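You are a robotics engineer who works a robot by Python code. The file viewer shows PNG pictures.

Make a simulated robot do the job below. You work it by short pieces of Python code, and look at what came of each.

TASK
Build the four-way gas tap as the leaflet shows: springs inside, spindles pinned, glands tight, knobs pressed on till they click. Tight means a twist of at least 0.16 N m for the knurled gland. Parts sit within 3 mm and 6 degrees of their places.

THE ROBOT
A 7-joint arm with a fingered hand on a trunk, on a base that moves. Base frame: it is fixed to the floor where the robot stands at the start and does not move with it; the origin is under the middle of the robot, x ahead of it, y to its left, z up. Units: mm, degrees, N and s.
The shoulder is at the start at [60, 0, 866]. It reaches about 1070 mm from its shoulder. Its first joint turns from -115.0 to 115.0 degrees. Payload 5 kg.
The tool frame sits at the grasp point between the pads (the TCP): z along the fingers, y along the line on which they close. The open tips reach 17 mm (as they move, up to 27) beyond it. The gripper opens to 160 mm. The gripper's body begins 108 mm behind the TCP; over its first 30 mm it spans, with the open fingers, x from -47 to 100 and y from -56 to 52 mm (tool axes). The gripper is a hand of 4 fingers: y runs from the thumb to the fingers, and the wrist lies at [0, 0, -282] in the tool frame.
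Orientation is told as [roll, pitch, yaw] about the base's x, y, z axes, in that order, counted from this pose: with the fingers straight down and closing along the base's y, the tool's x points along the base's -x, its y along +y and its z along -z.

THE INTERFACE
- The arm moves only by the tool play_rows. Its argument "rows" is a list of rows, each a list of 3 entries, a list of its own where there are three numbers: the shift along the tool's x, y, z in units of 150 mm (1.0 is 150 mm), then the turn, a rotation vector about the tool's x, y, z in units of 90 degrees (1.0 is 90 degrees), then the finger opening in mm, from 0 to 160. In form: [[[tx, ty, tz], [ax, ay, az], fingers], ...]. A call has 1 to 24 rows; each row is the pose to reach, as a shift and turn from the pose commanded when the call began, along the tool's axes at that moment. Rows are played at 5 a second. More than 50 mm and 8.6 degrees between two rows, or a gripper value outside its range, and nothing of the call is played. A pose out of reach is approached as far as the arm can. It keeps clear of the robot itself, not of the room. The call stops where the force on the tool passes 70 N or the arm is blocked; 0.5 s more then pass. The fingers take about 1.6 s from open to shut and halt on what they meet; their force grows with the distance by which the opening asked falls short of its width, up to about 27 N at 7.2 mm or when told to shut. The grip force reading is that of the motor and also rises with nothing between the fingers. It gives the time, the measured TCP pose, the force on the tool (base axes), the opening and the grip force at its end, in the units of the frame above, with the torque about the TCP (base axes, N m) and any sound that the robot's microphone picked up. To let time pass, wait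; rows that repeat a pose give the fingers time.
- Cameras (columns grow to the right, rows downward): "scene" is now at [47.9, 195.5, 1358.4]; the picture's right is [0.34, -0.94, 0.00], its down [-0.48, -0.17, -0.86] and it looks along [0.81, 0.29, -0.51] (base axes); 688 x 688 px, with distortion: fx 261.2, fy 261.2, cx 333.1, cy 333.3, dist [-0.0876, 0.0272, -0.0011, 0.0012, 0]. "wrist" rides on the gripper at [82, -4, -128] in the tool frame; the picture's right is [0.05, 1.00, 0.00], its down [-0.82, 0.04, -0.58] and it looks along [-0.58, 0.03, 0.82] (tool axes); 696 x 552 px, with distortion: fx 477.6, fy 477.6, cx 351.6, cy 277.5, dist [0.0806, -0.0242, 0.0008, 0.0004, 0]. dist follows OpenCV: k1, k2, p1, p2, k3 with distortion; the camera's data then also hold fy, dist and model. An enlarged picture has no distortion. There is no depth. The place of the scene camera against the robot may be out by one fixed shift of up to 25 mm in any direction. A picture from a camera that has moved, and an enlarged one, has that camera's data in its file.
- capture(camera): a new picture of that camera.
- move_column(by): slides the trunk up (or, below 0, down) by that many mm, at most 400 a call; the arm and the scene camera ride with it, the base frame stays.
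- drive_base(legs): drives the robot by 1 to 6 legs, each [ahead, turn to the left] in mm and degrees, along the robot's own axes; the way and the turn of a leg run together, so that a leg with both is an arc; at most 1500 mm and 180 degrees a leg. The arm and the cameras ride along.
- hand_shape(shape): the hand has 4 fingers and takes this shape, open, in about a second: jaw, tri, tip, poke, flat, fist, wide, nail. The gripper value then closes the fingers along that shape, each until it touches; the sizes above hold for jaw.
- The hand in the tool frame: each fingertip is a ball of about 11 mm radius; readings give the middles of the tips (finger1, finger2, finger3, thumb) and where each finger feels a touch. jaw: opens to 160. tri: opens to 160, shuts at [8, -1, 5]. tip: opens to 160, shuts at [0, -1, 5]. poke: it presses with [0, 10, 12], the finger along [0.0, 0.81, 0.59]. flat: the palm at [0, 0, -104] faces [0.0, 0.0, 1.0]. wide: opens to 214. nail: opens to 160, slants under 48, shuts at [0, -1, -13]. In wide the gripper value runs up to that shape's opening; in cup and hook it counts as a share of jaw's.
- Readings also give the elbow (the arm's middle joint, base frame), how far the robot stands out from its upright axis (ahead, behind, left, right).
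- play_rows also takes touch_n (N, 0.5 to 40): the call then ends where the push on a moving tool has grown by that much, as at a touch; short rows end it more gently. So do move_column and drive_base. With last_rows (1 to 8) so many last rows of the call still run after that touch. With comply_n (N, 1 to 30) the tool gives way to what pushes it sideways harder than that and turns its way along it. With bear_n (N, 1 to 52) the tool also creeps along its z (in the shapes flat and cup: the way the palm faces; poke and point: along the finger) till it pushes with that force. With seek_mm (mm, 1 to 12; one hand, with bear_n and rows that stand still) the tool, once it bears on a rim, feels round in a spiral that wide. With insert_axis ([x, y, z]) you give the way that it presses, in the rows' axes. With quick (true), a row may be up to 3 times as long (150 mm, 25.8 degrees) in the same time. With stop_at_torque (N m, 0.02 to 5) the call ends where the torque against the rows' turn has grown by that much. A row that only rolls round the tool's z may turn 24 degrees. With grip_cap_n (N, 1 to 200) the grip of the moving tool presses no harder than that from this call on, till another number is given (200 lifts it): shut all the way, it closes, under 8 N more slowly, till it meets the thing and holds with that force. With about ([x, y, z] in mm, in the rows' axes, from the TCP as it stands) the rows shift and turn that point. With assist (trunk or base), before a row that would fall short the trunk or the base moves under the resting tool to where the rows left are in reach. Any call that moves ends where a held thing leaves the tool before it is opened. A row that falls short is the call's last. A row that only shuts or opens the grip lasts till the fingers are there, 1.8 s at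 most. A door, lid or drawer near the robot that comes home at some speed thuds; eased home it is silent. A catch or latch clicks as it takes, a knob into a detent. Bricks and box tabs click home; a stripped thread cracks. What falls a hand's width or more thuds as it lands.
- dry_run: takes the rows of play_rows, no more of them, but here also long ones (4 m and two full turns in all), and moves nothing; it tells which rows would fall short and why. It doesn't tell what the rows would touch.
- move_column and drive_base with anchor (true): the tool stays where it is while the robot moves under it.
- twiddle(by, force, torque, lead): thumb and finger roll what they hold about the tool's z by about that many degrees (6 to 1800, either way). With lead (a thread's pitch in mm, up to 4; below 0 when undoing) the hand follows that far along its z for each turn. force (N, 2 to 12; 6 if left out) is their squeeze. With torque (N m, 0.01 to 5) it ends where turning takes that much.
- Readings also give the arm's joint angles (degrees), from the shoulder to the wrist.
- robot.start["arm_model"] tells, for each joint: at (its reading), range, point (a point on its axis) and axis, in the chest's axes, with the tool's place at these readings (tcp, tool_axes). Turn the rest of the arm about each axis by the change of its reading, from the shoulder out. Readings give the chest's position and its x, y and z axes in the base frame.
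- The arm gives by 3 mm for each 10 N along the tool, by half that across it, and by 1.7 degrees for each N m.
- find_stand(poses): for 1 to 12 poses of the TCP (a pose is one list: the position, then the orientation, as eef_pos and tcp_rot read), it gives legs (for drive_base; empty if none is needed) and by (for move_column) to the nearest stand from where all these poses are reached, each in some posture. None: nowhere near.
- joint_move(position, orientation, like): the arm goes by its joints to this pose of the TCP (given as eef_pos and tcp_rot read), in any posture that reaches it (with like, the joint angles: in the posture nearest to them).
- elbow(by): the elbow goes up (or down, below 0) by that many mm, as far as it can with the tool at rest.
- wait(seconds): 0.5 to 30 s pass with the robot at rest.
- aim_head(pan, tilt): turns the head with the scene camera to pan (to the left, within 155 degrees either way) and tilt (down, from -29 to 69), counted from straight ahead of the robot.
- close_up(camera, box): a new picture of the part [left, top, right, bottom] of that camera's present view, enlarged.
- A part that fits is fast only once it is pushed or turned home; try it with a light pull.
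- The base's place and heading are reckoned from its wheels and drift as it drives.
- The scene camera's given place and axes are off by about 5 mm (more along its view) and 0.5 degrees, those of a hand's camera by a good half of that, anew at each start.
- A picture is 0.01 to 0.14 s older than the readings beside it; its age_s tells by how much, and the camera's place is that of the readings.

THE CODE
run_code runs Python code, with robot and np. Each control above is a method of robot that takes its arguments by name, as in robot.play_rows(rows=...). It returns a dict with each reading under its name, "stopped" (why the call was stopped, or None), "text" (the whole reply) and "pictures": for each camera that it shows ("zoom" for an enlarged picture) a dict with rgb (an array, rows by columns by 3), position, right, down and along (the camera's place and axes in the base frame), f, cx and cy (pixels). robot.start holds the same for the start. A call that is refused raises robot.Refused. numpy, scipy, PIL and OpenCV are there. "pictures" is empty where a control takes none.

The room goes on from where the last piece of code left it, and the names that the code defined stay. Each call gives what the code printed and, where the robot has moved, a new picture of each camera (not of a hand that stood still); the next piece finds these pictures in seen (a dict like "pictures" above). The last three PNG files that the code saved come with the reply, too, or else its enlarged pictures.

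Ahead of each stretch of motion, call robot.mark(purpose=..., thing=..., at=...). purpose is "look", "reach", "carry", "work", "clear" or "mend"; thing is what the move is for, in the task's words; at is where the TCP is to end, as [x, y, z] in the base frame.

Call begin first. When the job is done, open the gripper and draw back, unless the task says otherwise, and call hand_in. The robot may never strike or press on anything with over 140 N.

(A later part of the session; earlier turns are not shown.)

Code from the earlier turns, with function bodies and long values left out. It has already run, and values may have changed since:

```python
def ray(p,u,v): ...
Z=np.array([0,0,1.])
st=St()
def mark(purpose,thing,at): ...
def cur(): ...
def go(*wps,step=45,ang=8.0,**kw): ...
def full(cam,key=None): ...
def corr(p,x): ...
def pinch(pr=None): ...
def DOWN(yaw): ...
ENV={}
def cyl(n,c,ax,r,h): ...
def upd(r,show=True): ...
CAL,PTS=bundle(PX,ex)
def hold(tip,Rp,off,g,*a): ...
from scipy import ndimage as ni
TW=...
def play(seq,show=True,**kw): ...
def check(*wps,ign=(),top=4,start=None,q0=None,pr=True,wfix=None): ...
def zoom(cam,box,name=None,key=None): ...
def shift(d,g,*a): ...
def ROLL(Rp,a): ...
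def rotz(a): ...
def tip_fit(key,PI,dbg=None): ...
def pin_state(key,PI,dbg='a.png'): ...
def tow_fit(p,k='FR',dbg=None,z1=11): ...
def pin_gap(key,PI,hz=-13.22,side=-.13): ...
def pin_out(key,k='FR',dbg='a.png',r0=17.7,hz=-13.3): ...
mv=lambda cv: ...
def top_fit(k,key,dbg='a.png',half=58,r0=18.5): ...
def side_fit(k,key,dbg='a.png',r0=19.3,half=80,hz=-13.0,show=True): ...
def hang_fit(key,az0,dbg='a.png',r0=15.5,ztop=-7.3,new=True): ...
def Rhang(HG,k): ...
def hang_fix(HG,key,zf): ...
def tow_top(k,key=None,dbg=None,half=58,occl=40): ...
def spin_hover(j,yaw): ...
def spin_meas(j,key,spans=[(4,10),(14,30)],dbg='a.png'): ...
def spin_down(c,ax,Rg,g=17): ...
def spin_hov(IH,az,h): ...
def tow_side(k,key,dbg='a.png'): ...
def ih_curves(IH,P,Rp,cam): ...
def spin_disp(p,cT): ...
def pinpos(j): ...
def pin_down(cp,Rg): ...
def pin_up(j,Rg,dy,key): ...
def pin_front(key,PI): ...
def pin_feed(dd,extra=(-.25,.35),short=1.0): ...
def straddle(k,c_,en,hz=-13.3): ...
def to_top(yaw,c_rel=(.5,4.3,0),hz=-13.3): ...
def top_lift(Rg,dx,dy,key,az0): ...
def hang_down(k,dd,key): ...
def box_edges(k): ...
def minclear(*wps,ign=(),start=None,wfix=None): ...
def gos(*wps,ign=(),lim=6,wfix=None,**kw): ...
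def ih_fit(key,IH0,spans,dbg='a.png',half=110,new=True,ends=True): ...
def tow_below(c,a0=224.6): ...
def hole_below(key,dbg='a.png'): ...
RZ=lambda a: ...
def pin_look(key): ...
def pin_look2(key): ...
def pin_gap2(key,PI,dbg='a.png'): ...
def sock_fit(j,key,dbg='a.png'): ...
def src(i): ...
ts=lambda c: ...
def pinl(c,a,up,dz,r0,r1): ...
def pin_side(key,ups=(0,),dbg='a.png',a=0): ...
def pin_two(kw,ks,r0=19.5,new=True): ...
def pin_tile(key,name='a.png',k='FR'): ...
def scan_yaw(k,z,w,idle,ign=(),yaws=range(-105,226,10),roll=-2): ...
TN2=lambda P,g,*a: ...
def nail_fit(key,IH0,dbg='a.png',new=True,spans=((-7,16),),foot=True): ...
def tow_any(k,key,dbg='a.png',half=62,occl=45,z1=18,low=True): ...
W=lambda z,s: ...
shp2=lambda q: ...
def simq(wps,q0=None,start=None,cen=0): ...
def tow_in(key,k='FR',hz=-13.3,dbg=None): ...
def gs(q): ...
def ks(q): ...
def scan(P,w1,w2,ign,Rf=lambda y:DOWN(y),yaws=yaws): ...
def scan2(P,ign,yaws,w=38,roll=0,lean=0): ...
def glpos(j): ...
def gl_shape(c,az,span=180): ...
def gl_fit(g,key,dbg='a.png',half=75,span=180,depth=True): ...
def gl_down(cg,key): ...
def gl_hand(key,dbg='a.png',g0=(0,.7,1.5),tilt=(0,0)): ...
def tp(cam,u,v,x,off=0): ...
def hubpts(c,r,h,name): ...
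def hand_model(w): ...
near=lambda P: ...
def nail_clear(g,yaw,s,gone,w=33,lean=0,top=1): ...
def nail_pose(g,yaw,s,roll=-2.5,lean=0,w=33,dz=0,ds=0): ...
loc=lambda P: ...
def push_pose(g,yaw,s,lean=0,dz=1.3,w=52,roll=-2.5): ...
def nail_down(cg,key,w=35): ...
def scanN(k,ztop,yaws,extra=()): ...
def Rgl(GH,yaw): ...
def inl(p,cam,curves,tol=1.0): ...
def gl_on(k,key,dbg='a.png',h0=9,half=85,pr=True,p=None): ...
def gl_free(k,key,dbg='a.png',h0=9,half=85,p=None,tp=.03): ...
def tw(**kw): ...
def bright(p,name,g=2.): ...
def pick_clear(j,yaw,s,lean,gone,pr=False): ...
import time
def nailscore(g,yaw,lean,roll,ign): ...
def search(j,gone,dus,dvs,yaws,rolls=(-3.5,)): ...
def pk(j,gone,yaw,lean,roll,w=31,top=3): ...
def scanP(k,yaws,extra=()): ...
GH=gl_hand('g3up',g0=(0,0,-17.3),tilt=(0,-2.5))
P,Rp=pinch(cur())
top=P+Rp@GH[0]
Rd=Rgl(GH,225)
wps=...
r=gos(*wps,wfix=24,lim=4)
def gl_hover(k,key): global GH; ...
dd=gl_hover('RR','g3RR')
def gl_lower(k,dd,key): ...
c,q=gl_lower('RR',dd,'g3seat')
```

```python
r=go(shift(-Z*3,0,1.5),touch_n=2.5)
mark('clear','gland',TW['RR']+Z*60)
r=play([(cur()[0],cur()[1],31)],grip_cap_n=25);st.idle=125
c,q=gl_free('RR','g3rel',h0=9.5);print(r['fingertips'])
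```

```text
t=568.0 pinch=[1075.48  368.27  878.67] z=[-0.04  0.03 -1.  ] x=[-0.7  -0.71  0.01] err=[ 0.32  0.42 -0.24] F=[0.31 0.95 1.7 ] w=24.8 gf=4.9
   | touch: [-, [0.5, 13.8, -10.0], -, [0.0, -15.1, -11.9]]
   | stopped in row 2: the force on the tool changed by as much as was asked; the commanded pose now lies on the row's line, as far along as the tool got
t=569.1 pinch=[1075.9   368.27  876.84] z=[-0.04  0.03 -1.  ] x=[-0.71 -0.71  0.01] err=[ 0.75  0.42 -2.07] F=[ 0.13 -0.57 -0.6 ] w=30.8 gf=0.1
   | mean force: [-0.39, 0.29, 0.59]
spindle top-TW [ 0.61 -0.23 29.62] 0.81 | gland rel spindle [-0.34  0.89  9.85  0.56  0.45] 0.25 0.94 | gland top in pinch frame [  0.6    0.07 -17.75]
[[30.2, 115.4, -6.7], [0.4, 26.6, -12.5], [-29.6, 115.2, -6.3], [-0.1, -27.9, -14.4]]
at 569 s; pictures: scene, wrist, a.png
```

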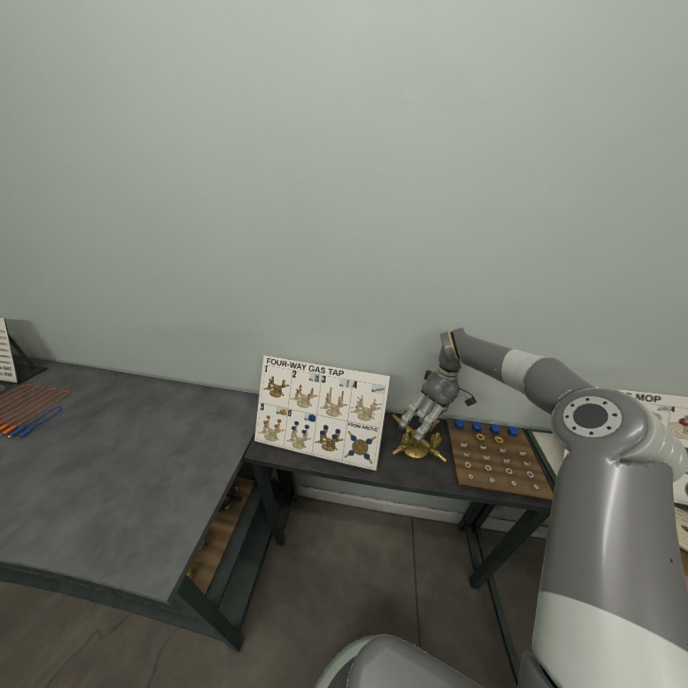

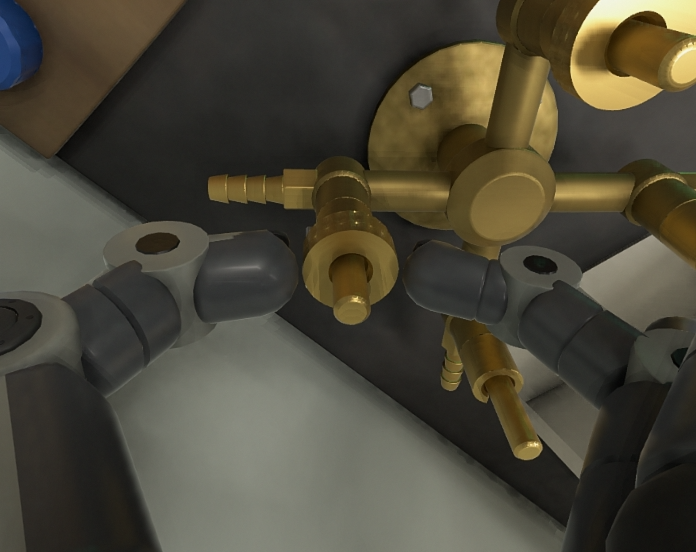

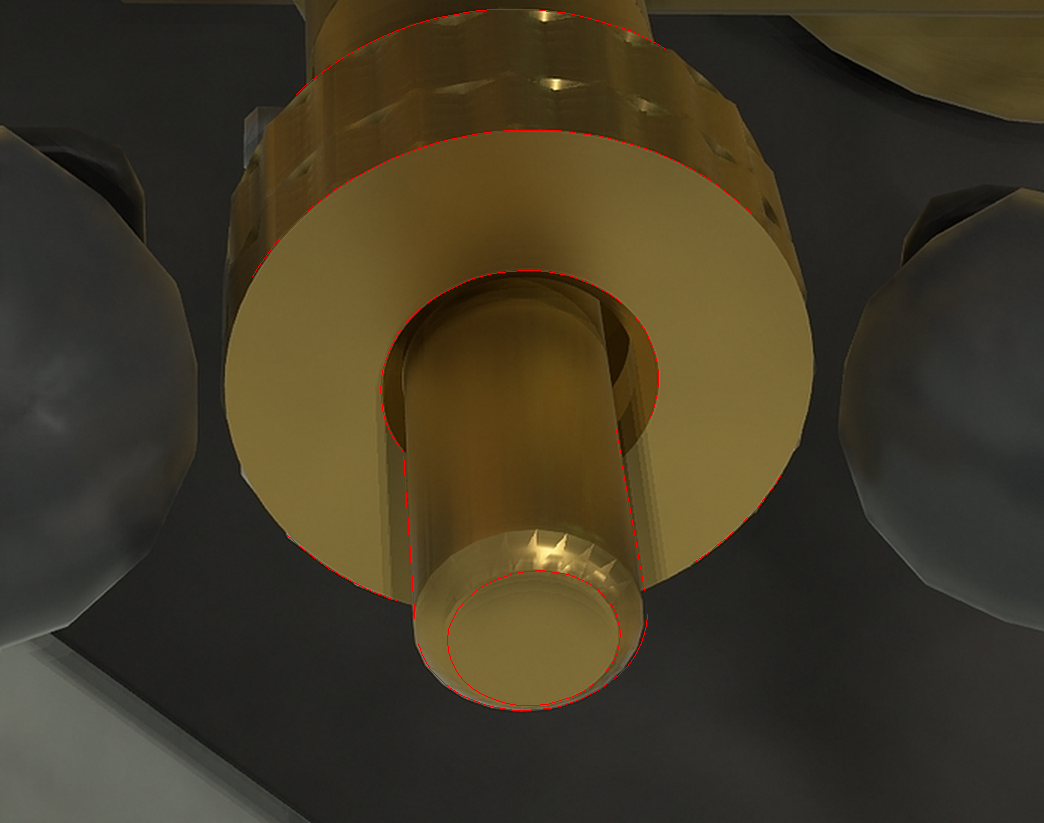

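```python
cyl('GRR',TW['RR']-Z*2.4,Z,14.5,12)
g=glpos(2)+[-.2,1,0];yaw=192.5;roll=-3.8
n=nail_pose(g,yaw,0,roll=roll,lean=1.5,w=31)
p0,R0=cur()
wps=[shift(Z*24,31,24),(p0+[0,-4,52],R0,31,30),(np.array([1078,300,945.]),ROLL(DOWN(216),-3),31),(np.array([1084,165,890.]),n[1],31),(n[0]+[0,4,52],n[1],31,30),(n[0]+Z*20,n[1],31,14)]
q=check(*wps,top=6,ign=('GRR',))
mark('reach','gland',g)
r=gos(*wps,ign=('GRR',),lim=5,grip_cap_n=25);print(r['joint angles'],r['fingertips'])
cg=gl_fit(g,'g2h',span=60,half=80)
```

```text
clear [(6.9, 'wall', 'box', 42), (8.5, 'knob3', 'thumbhub', 47), (10.7, 'SRR', 'finger', 0), (12.5, 'SFL', 'f1', 0), (12.5, 'gl2', 'thumb', 47), (14.3, 'towRR', 'thumb', 0)] of 47 | arm (34.7, 'wall') q [  33.   66.   43.   55.  -61.   85. -134.] margin 26 ikerr 0.0
t=572.4 pinch=[1091.63  123.26  804.68] z=[ 0.01  0.05 -1.  ] x=[-0.98 -0.21 -0.02] err=[ 0.15  0.18 -1.1 ] F=[ 0.25 -0.19  0.3 ] w=31.3 gf=0.1
[32.2, 67.2, 42.2, 54.4, -60.9, 83.8, -134.0] [[30.1, 123.5, -15.1], [0.4, 26.6, -12.5], [-29.7, 124.0, -14.6], [0.4, -28.6, -14.3]]
gland top [1089.97  122.77  802.55] d [-1.55  0.46  0.55] 0.24 in pinch frame [ 1.78 -0.23  2.08]
at 572 s; pictures: scene, wrist, a.png
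```

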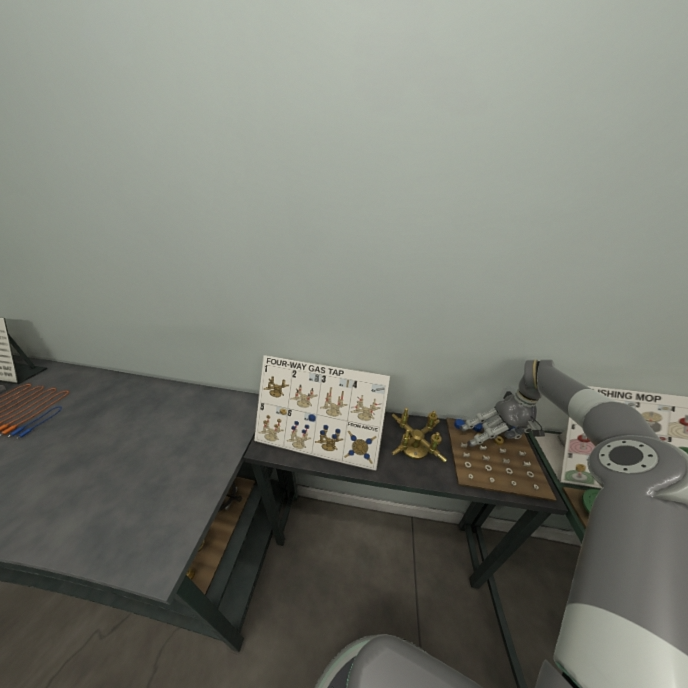

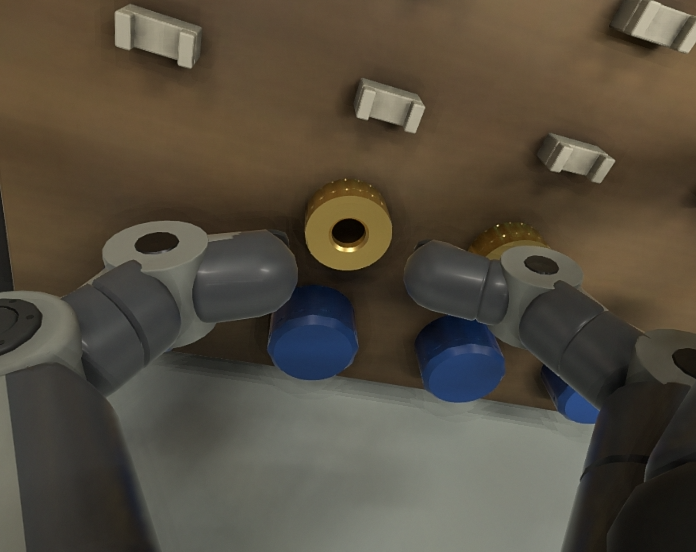

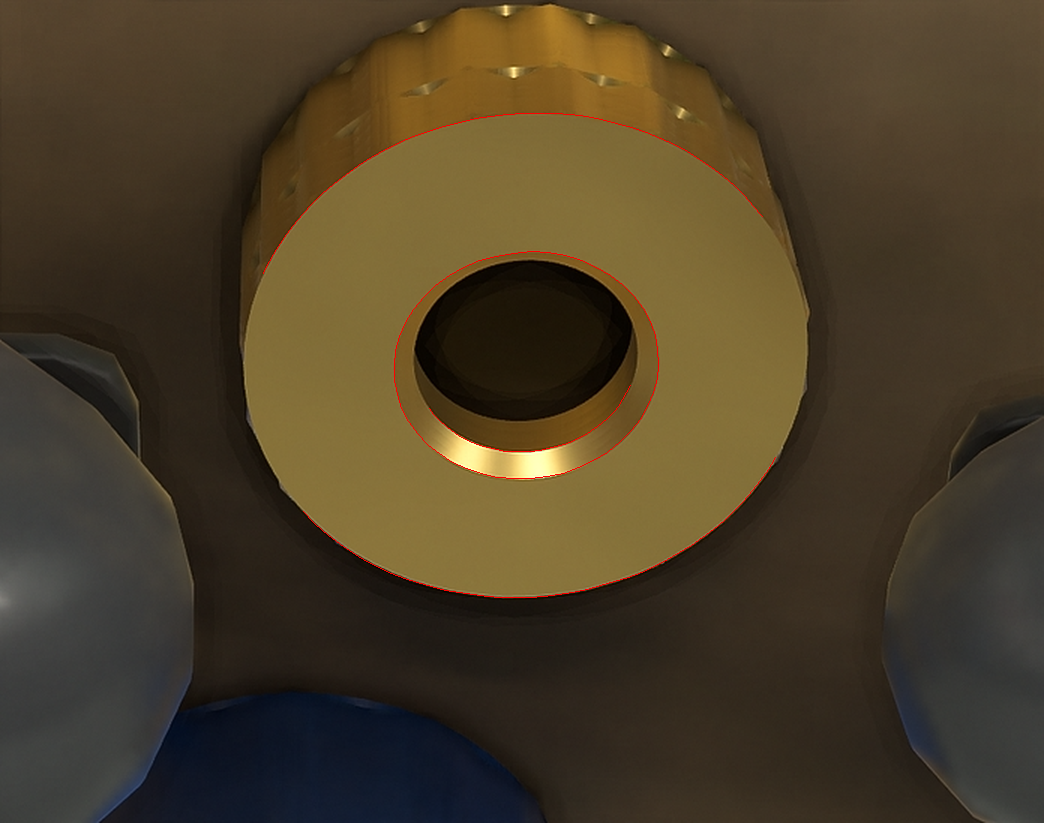

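```python
cg=nail_down(cg,'g2d',w=31);print(st.r['fingertips'],st.r.get('touch'))
z=zoom('scene',[445,395,535,485],'a.png')
```

```text
t=574.6 pinch=[1089.84  123.41  785.88] z=[ 0.01  0.05 -1.  ] x=[-0.98 -0.22 -0.02] err=[-0.13 -0.61  1.79] F=[ 0.76 -0.56  1.5 ] w=31.1 gf=0.0
   | touch: [-, -, -, [0.0, -28.6, -2.7]]
   | stopped in row 6: the force on the tool changed by as much as was asked; the commanded pose now lies on the row's line, as far along as the tool got
gland top [1090.47  122.64  803.14] d [ 0.5  -0.13  0.59] 0.24 in pinch frame [ -0.88  -0.05 -17.27]
[[30.1, 123.5, -15.1], [0.4, 26.6, -12.5], [-29.7, 124.0, -14.6], [0.3, -27.8, -14.2]] [None, None, None, [0.0, -28.6, -2.7]]
at 575 s; pictures: scene, wrist, b.png, a.png
```

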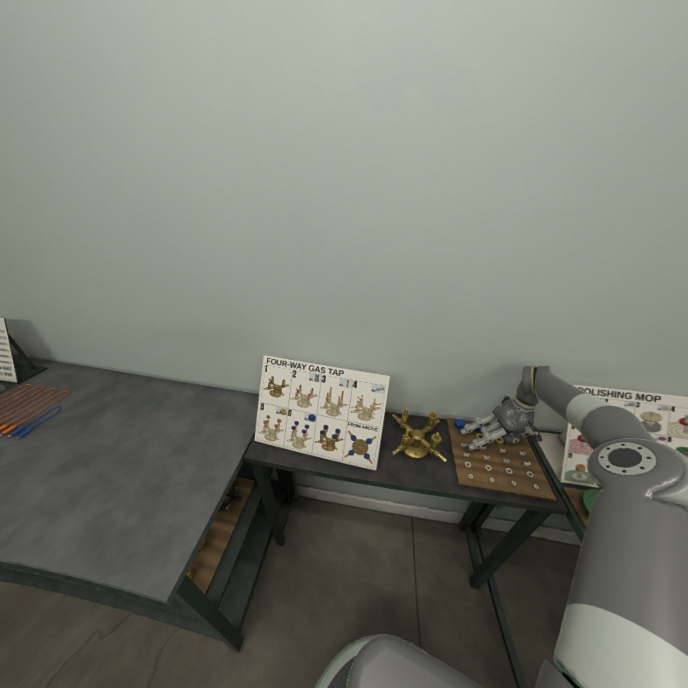

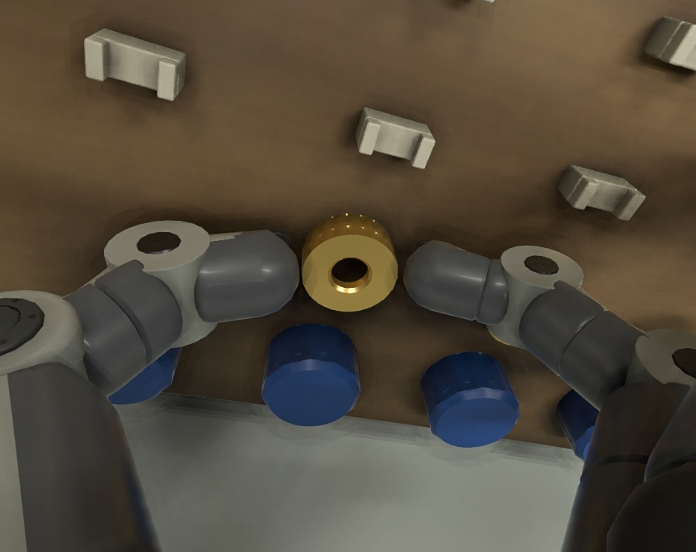

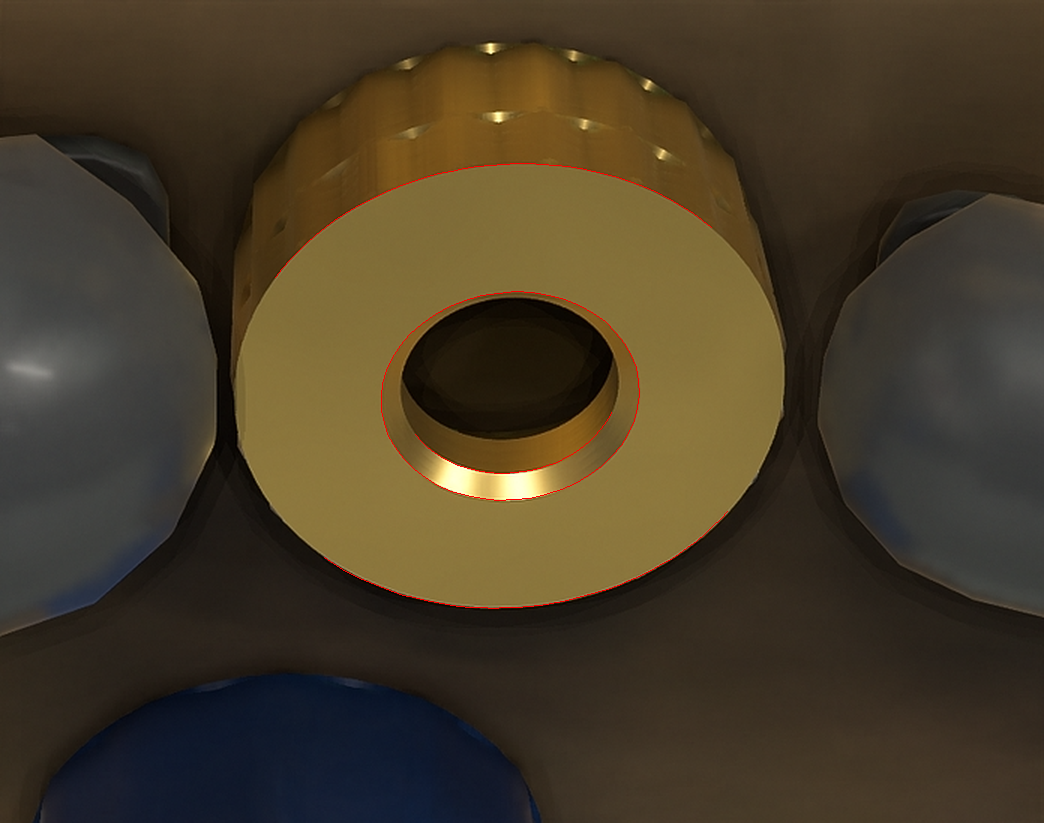

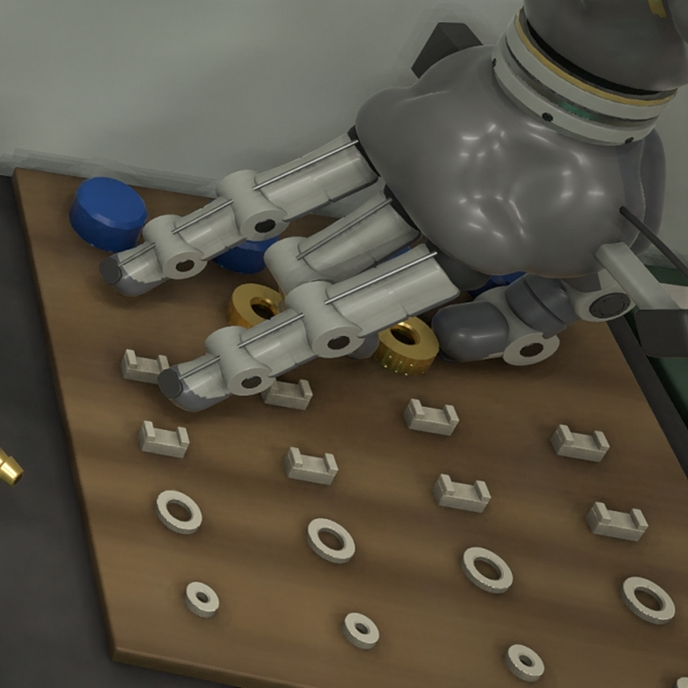

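```python
p0,R0=cur()
r=play([(p0,R0,0)],grip_cap_n=5,bear_n=3);print(st.r['fingertips'])
mark('carry','gland',TW['RL']+Z*10)
r=go(shift(Z*24,0,8));print(st.r['fingertips'])
GH=gl_hand('g2up',g0=(0,0,-17.3),tilt=(0,-3))
z=zoom('scene',[445,395,535,485],'b.png')
```

```text
t=575.7 pinch=[1089.61  123.87  785.48] z=[ 0.01  0.05 -1.  ] x=[-0.98 -0.22 -0.02] err=[-0.35 -0.15 -0.09] F=[ 0.36 -1.48  1.7 ] w=25.6 gf=3.5
   | touch: [-, [-1.0, 13.5, -10.9], -, [-1.7, -16.3, -10.6]]
[[29.9, 113.1, -5.8], [-0.3, 21.8, -11.5], [-30.2, 113.1, -5.1], [0.3, -26.0, -13.8]]
t=576.7 pinch=[1089.15  125.28  808.9 ] z=[ 0.01  0.05 -1.  ] x=[-0.98 -0.22 -0.02] err=[-0.82  1.24 -0.3 ] F=[-0.31 -0.64  0.  ] w=24.4 gf=3.1
   | touch: [-, [-0.7, 14.2, -8.6], -, [-1.2, -15.3, -11.7]]
[[29.5, 110.1, -3.9], [0.3, 22.4, -12.5], [-29.3, 109.7, -2.7], [0.3, -26.0, -13.8]]
gland top in pinch frame [ -1.24   0.24 -16.23] tilt [ 1.62 -4.55] 0.24
at 577 s; pictures: scene, wrist, a.png, b.png
```

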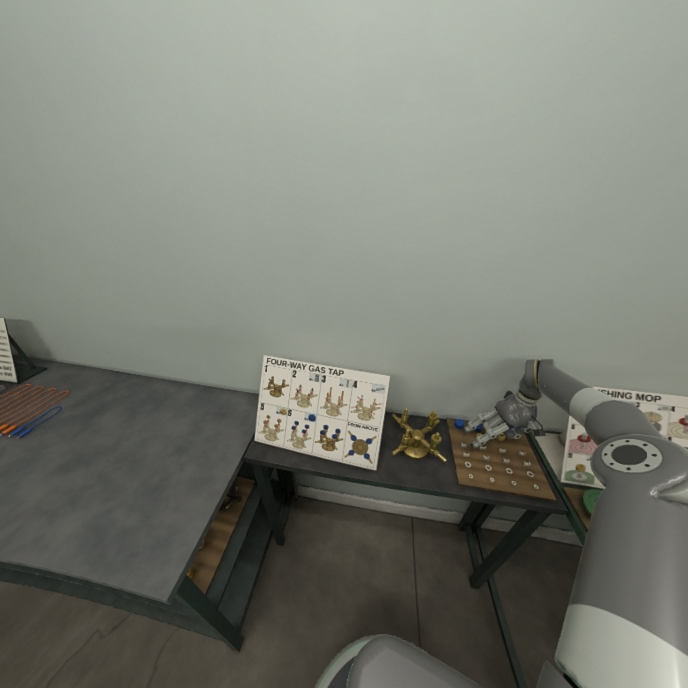

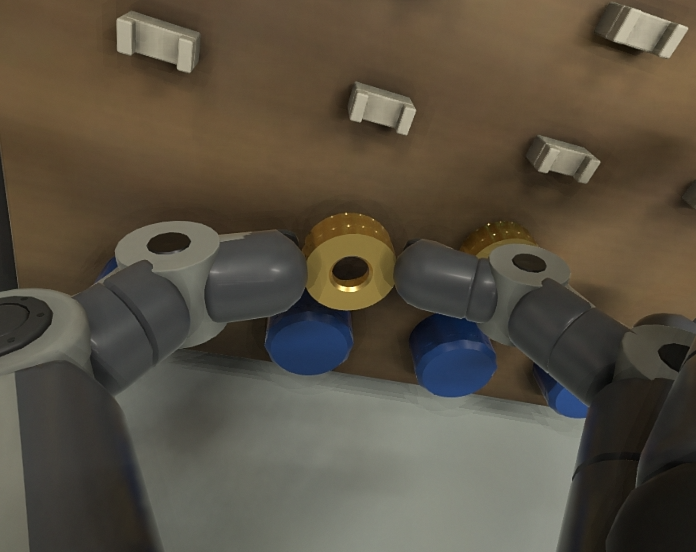

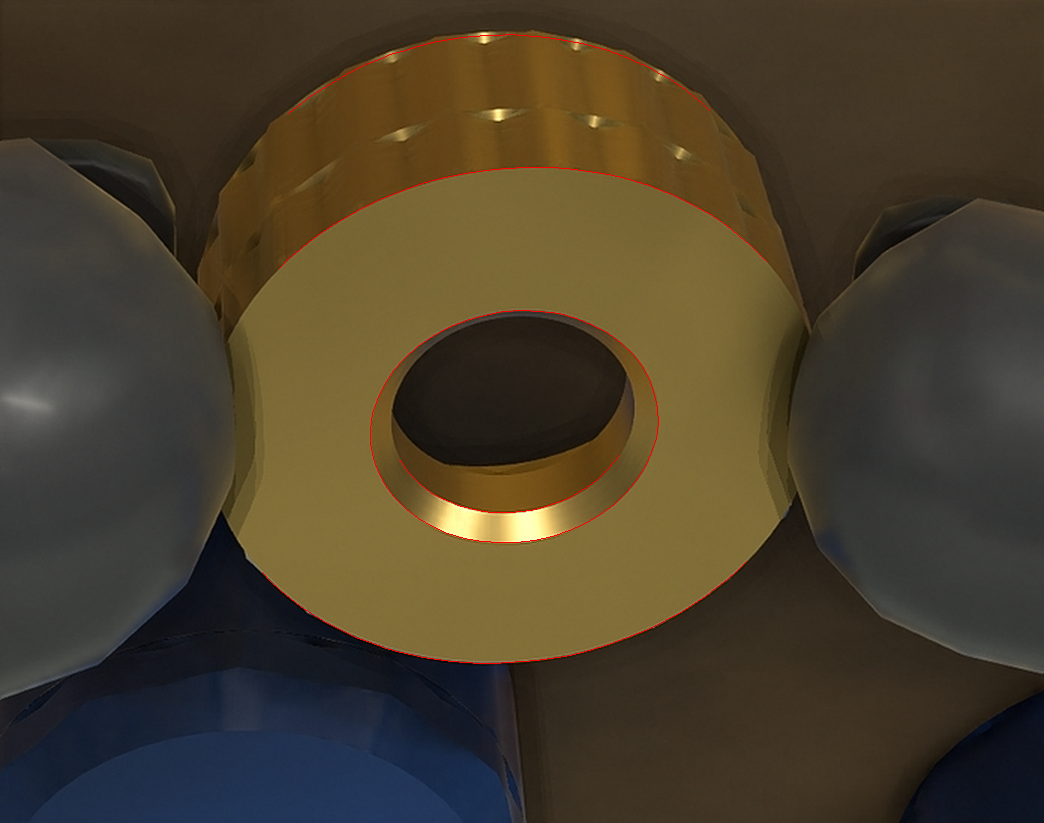

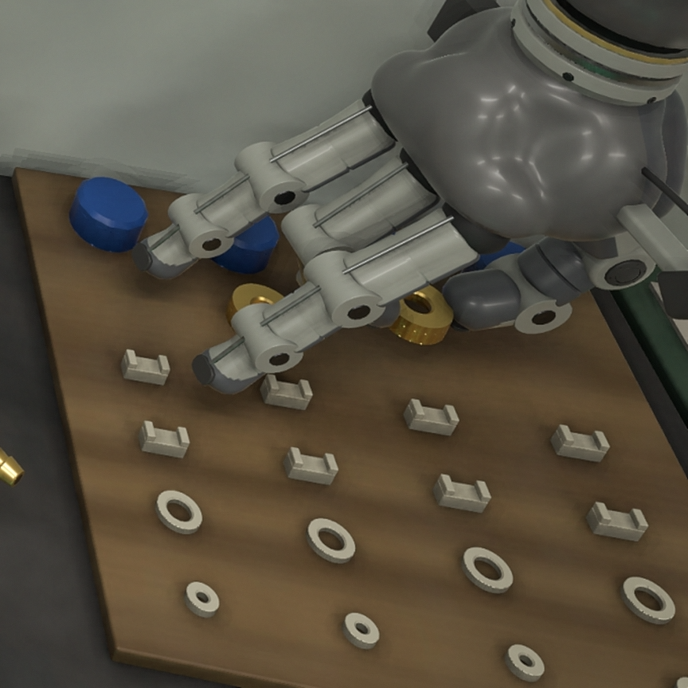

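```python
time.sleep(2.3)
GH2=gl_hand('g2up2',g0=GH[0],tilt=np.degrees(GH[1][:2]),dbg=None if False else 'a.png')
r=robot.capture(camera='wrist');print(r['text'][:600])
ENV.pop('gl2',None);st.idle=95
P,Rp=pinch(cur());top=P+Rp@GH[0]
Rd=Rgl(GH,157.5)
wps=[hold(top+[-5,4,28],Rp,GH[0],0,28),hold([1072,190,925],Rgl(GH,184),GH[0],0,35),hold([1066,290,958],Rgl(GH,170),GH[0],0,35),hold([1070,400,958],Rgl(GH,158.5),GH[0],0,35),hold(TW['RL']+[-1,-6,66],Rd,GH[0],0,30),hold(TW['RL']+Z*57,Rd,GH[0],0,15),hold(TW['RL']+Z*49,Rd,GH[0],0,10)]
q=check(*wps,wfix=24,top=6);check(hold(TW['RL']+Z*9,Rd,GH[0],0),start=wps[-1][:2],q0=q,wfix=24,top=5,ign=('SRL','towRL','pinRL'))
print(simq(wps)[1:])
```

```text
gland top in pinch frame [ -1.22   0.24 -16.25] tilt [ 1.65 -4.57] 0.22
taken
clear [(-2.7, 'leaflet', 'f1', 51), (9.7, 'wall', 'box', 0), (10.8, 'gusset', 'f1', 53), (14.7, 'crB1', 'f1in', 0), (16.4, 'SRL', 'thumb', 54), (18.6, 'board', 'f1in', 0)] of 54 | arm (40.6, 'wall') q [ 15.  46.  45.  79. -51.  75. -65.] margin 38 ikerr 0.0
clear [(3.6, 'leaflet', 'f1', 0), (10.8, 'gusset', 'f1', 0), (14.0, 'GRR', 'thumbhub', 4), (14.3, 'SRR', 'thumbbig', 4), (17.0, 'wall', 'f3', 0)] of 4 | arm (68.1, 'wall') q [ 15.  48.  44.  80. -52.  71. -63.] margin 65 ikerr 0.0
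(np.float64(0.003426631181407516), np.float64(37.983295386750854), np.float64(5.1866569179415905), np.float64(170.76722168354326))
at 577 s; pictures: a.png
```

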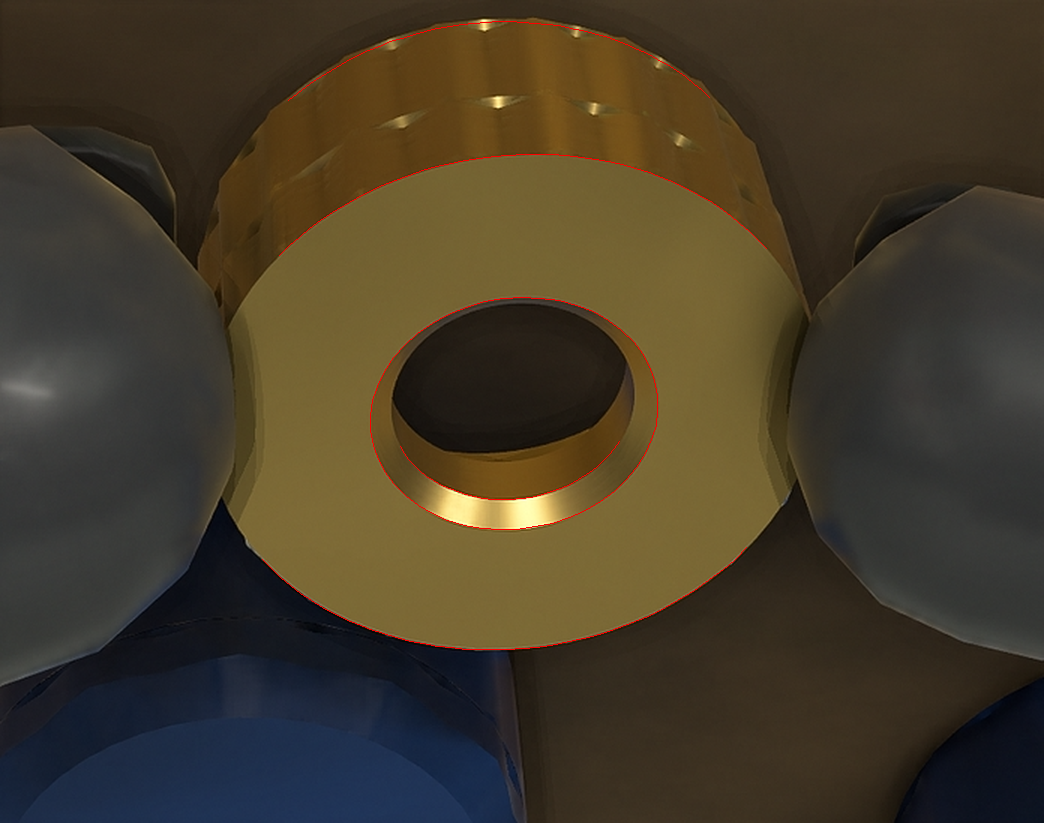

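```python
c_=st.cmd;r=robot.wait(seconds=2);upd(r);st.cmd=c_
GH2=gl_hand('g2up3',g0=GH[0],tilt=np.degrees(GH[1][:2]));print(r['fingertips'])
```

```text
t=578.7 pinch=[1089.35  125.09  808.47] z=[ 0.01  0.05 -1.  ] x=[-0.98 -0.22 -0.02] err=[-0.62  1.04 -0.73] F=[ 0.51 -0.06 -0.4 ] w=24.4 gf=3.4
   | mean force: [-0.22, 0.05, -0.27]
   | touch: [-, [-0.5, 14.9, -9.1], -, [-1.0, -15.2, -12.5]]
gland top in pinch frame [ -1.19   0.24 -16.28] tilt [ 1.65 -4.6 ] 0.23
[[30.1, 110.1, -3.0], [0.3, 22.4, -12.5], [-29.3, 109.7, -2.7], [0.3, -26.0, -13.8]]
at 579 s; pictures: scene, wrist, a.png
```

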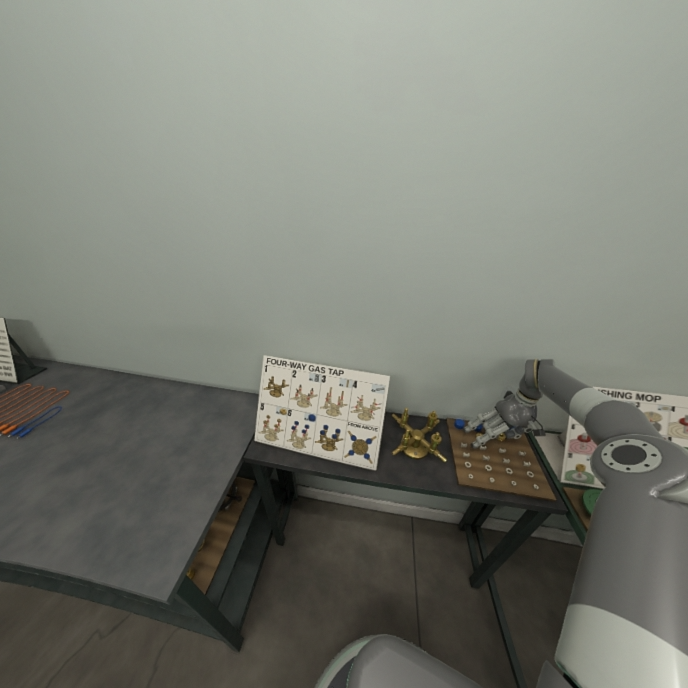

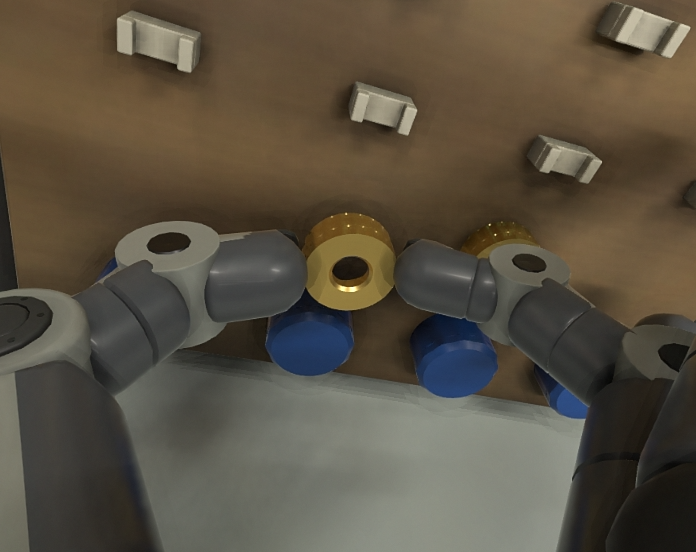

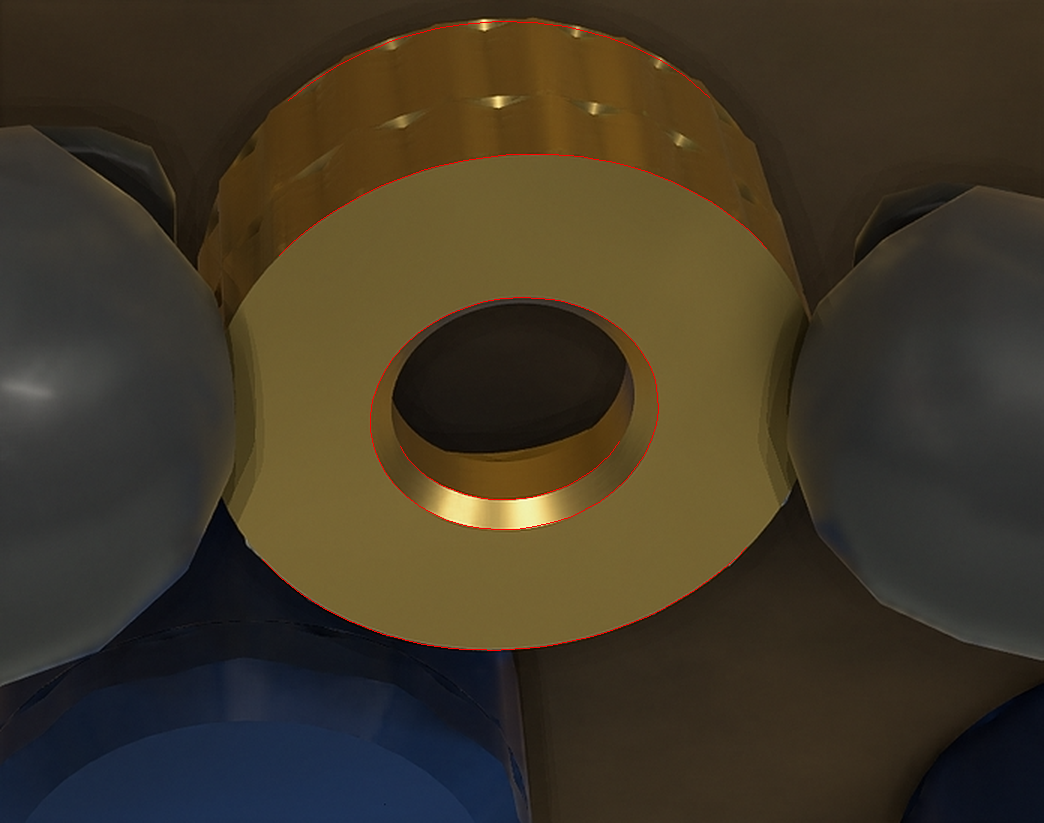

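```python
GH=GH2;st.idle=95
P,Rp=pinch(cur());top=P+Rp@GH[0]
Rd=Rgl(GH,229)
wps=[hold(top+[-1,1,6],Rp,GH[0],0,7),hold(top+[-6,6,32],Rp,GH[0],0,14),hold([1062,185,915],Rgl(GH,205),GH[0],0,22),hold([1036,270,954],Rgl(GH,218),GH[0],0,24),hold([1000,400,956],Rgl(GH,228),GH[0],0,24),hold(TW['FL']+[1,-10,66],Rd,GH[0],0,17),hold(TW['FL']+Z*57,Rd,GH[0],0,10),hold(TW['FL']+Z*49,Rd,GH[0],0,8)]
q=check(*wps,wfix=24,top=6);check(hold(TW['FL']+Z*9,Rd,GH[0],0),start=wps[-1][:2],q0=q,wfix=24,top=5,ign=('SFL','towFL','pinFL'))
print(simq(wps)[1:])
```

```text
clear [(9.5, 'wall', 'box', 0), (14.0, 'crB1', 'f1in', 0), (16.3, 'SFL', 'thumb', 54), (17.6, 'board', 'f1in', 0), (18.9, 'crA1', 'f1in', 0), (19.2, 'knob3', 'thumbhub', 0)] of 54 | arm (40.4, 'wall') q [  26.   44.   58.   92.  -56.   79. -132.] margin 26 ikerr 0.0
clear [(19.6, 'leaflet', 'box', 4), (31.0, 'SRR', 'thumbbig', 4), (32.8, 'hub', 'thumb', 4), (33.6, 'GRR', 'thumbbig', 4), (34.4, 'armFL', 'thumb', 4)] of 4 | arm (118.8, 'leaflet') q [  25.   47.   56.   93.  -57.   75. -130.] margin 41 ikerr 0.0
(np.float64(0.00427655367139995), np.float64(25.885439809967977), np.float64(3.0494938975193975), np.float64(136.4146175481123))
at 579 s; pictures: none, as the robot has not moved
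```

```python
r=gos(*wps,wfix=24,lim=4);print(r['joint angles'],r.get('sound'))
dd=gl_hover('FL','g2FL')
```

```text
t=583.5 pinch=[989.54 440.68 933.79] z=[-0.04  0.07 -1.  ] x=[-0.66 -0.75 -0.03] err=[  2.51 -13.81  16.47] F=[ 0.13 -0.25 -0.1 ] w=11.9 gf=0.0
   | stopped in row 23: the held thing left the tool; the commanded pose is now the measured one
[27.3, 43.1, 57.7, 91.0, -55.4, 80.6, -134.6] None
gland top in pinch frame [-4.23  1.21 -5.32] tilt [-3.54 -6.15] 0.45
tower - gland top [ -2.61  11.23 -54.15] 0.4648693611615424 axis [ 0.08  0.05 -1.  ] tower seen [0.62 0.86 0.55]
at 585 s; pictures: scene, wrist, b.png, a.png
```

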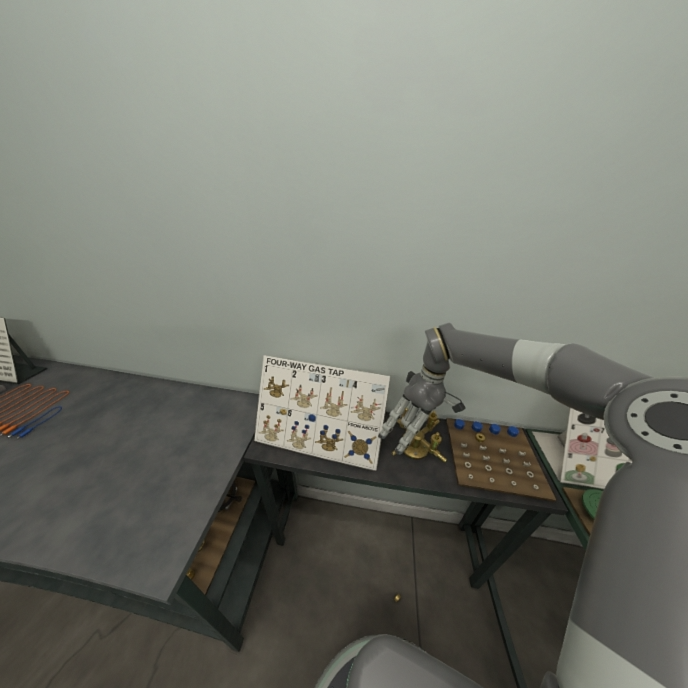

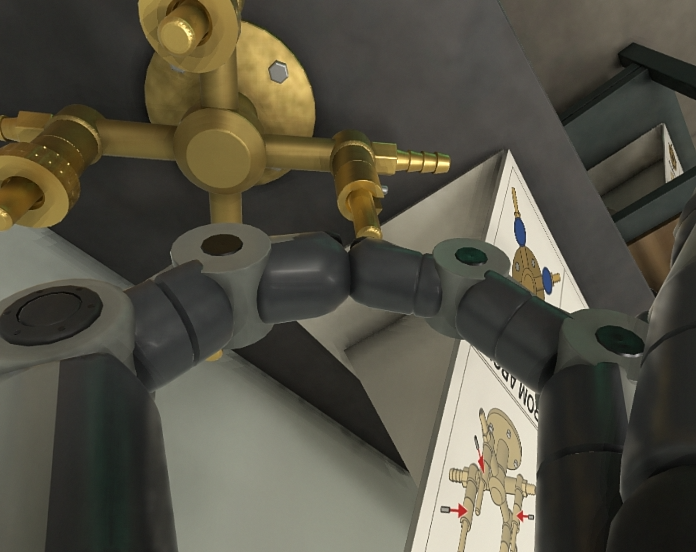

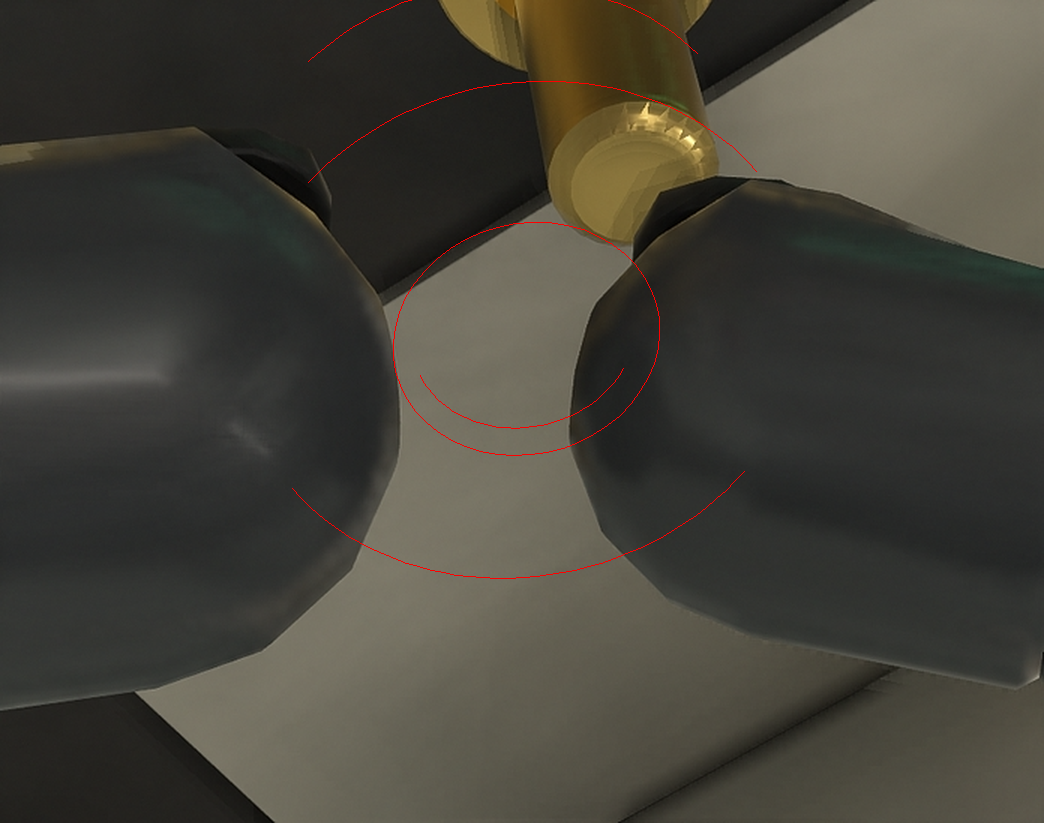

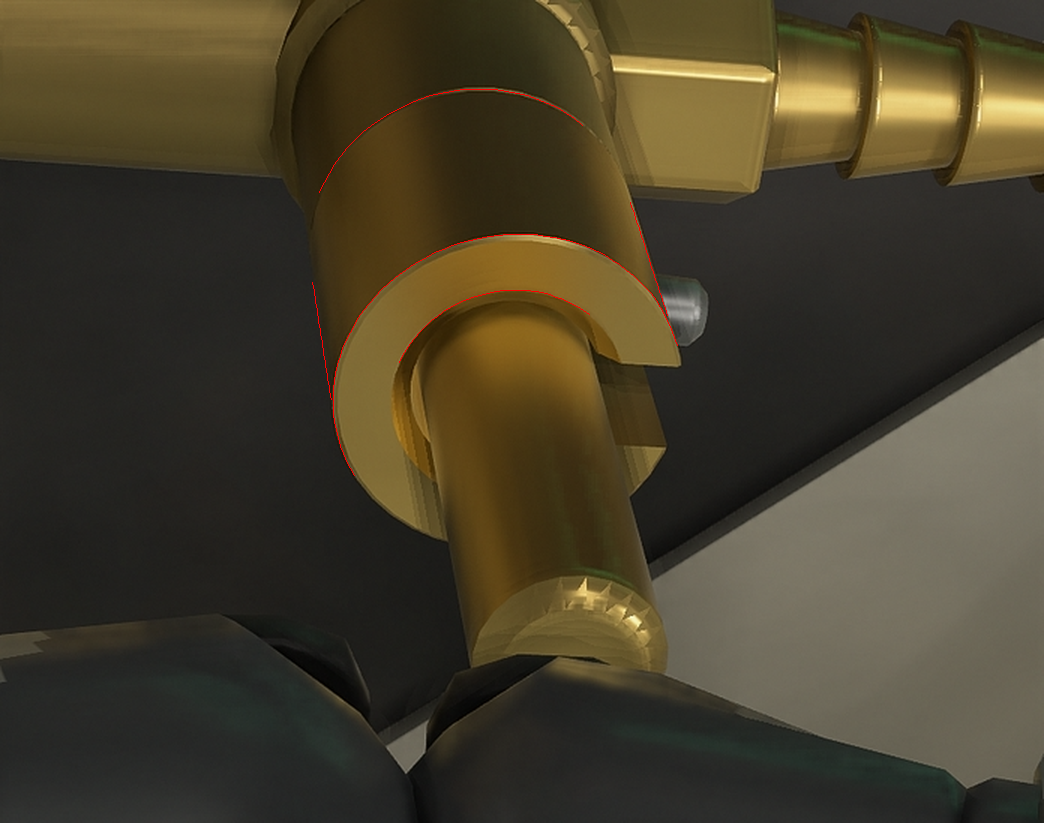

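```python
mark('mend','gland that fell',pinch()[0])
p=full('scene');bright(p,'a.png',1.3)
time.sleep(1.0)
p2=full('scene');bright(p2,'b.png',1.3)
print(robot.capture(camera='scene')['text'])
```

```text
taken
at 587 s; pictures: a.png, b.png
```

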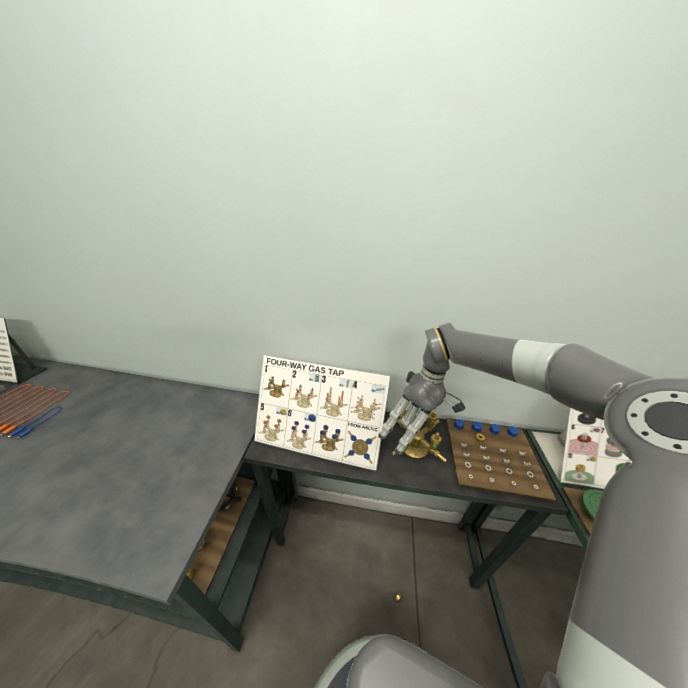

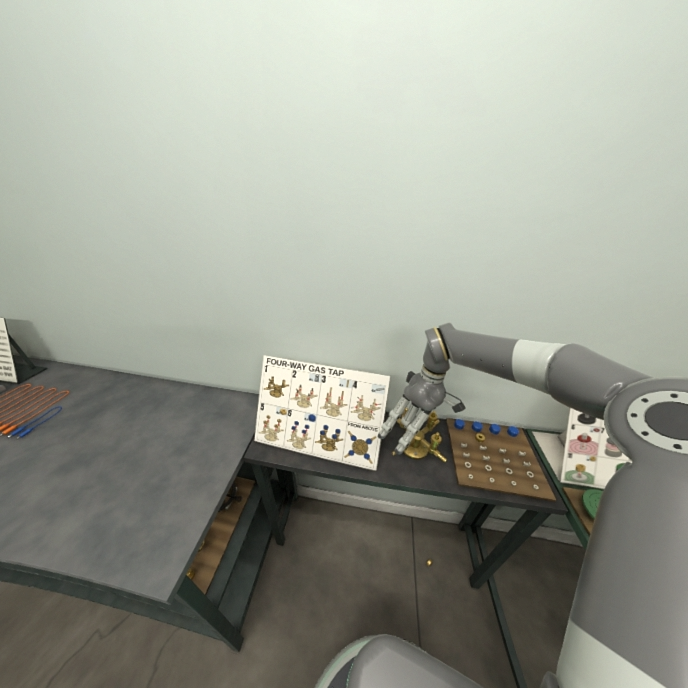

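```python
def find_gold(p,box=(200,480,620,688)):
    a=p['rgb'].astype(float);l,t,r_,b=box;a=a[t:b,l:r_];s=ni.gaussian_filter((a[...,0]+a[...,1])/2-a[...,2]*1.25,1.2)
    i=np.unravel_index(s.argmax(),s.shape);return i[1]+l,i[0]+t,round(float(s[i]),1)
def onfloor(p,u,v,z=14.):
    o,d=ray(corr(p,CAL),u,v);return o+d*(z-o[2])/d[2]
for i in range(5):
    p=full('scene');u,v,s=find_gold(p,(270,495,560,660));print(u,v,s,onfloor(p,u,v))
    r=robot.wait(seconds=1.0);print(r['clock'],r.get('sound'))
upd(r);st.cmd=None
p=full('scene');bright(p,'b.png',1.3);u,v,s=find_gold(p,(270,495,560,660));print(u,v,s,onfloor(p,u,v))
z=zoom('scene',[u-40,v-40,u+40,v+40],'a.png')
```

```text
456 532 21.1 [1125.99   61.96   14.  ]
590.5 None
550 495 19.7 [1411.38 -524.15   14.  ]
591.5 None
550 495 20.3 [1411.38 -524.15   14.  ]
592.5 None
550 495 20.3 [1411.34 -524.1    14.  ]
593.5 None
457 531 20.1 [1131.68   55.87   14.  ]
594.5 None
t=594.5 pinch=[989.44 440.4  933.79] z=[-0.04  0.07 -1.  ] x=[-0.66 -0.75 -0.03] err=[  2.41 -14.09  16.47] F=[-0.25 -0.76 -0.4 ] w=0.0 gf=4.9
   | mean force: [-0.06, -0.02, 0.06]
548 495 19.9 [1409.42 -512.39   14.  ]
at 594 s; pictures: scene, wrist, b.png, a.png
```

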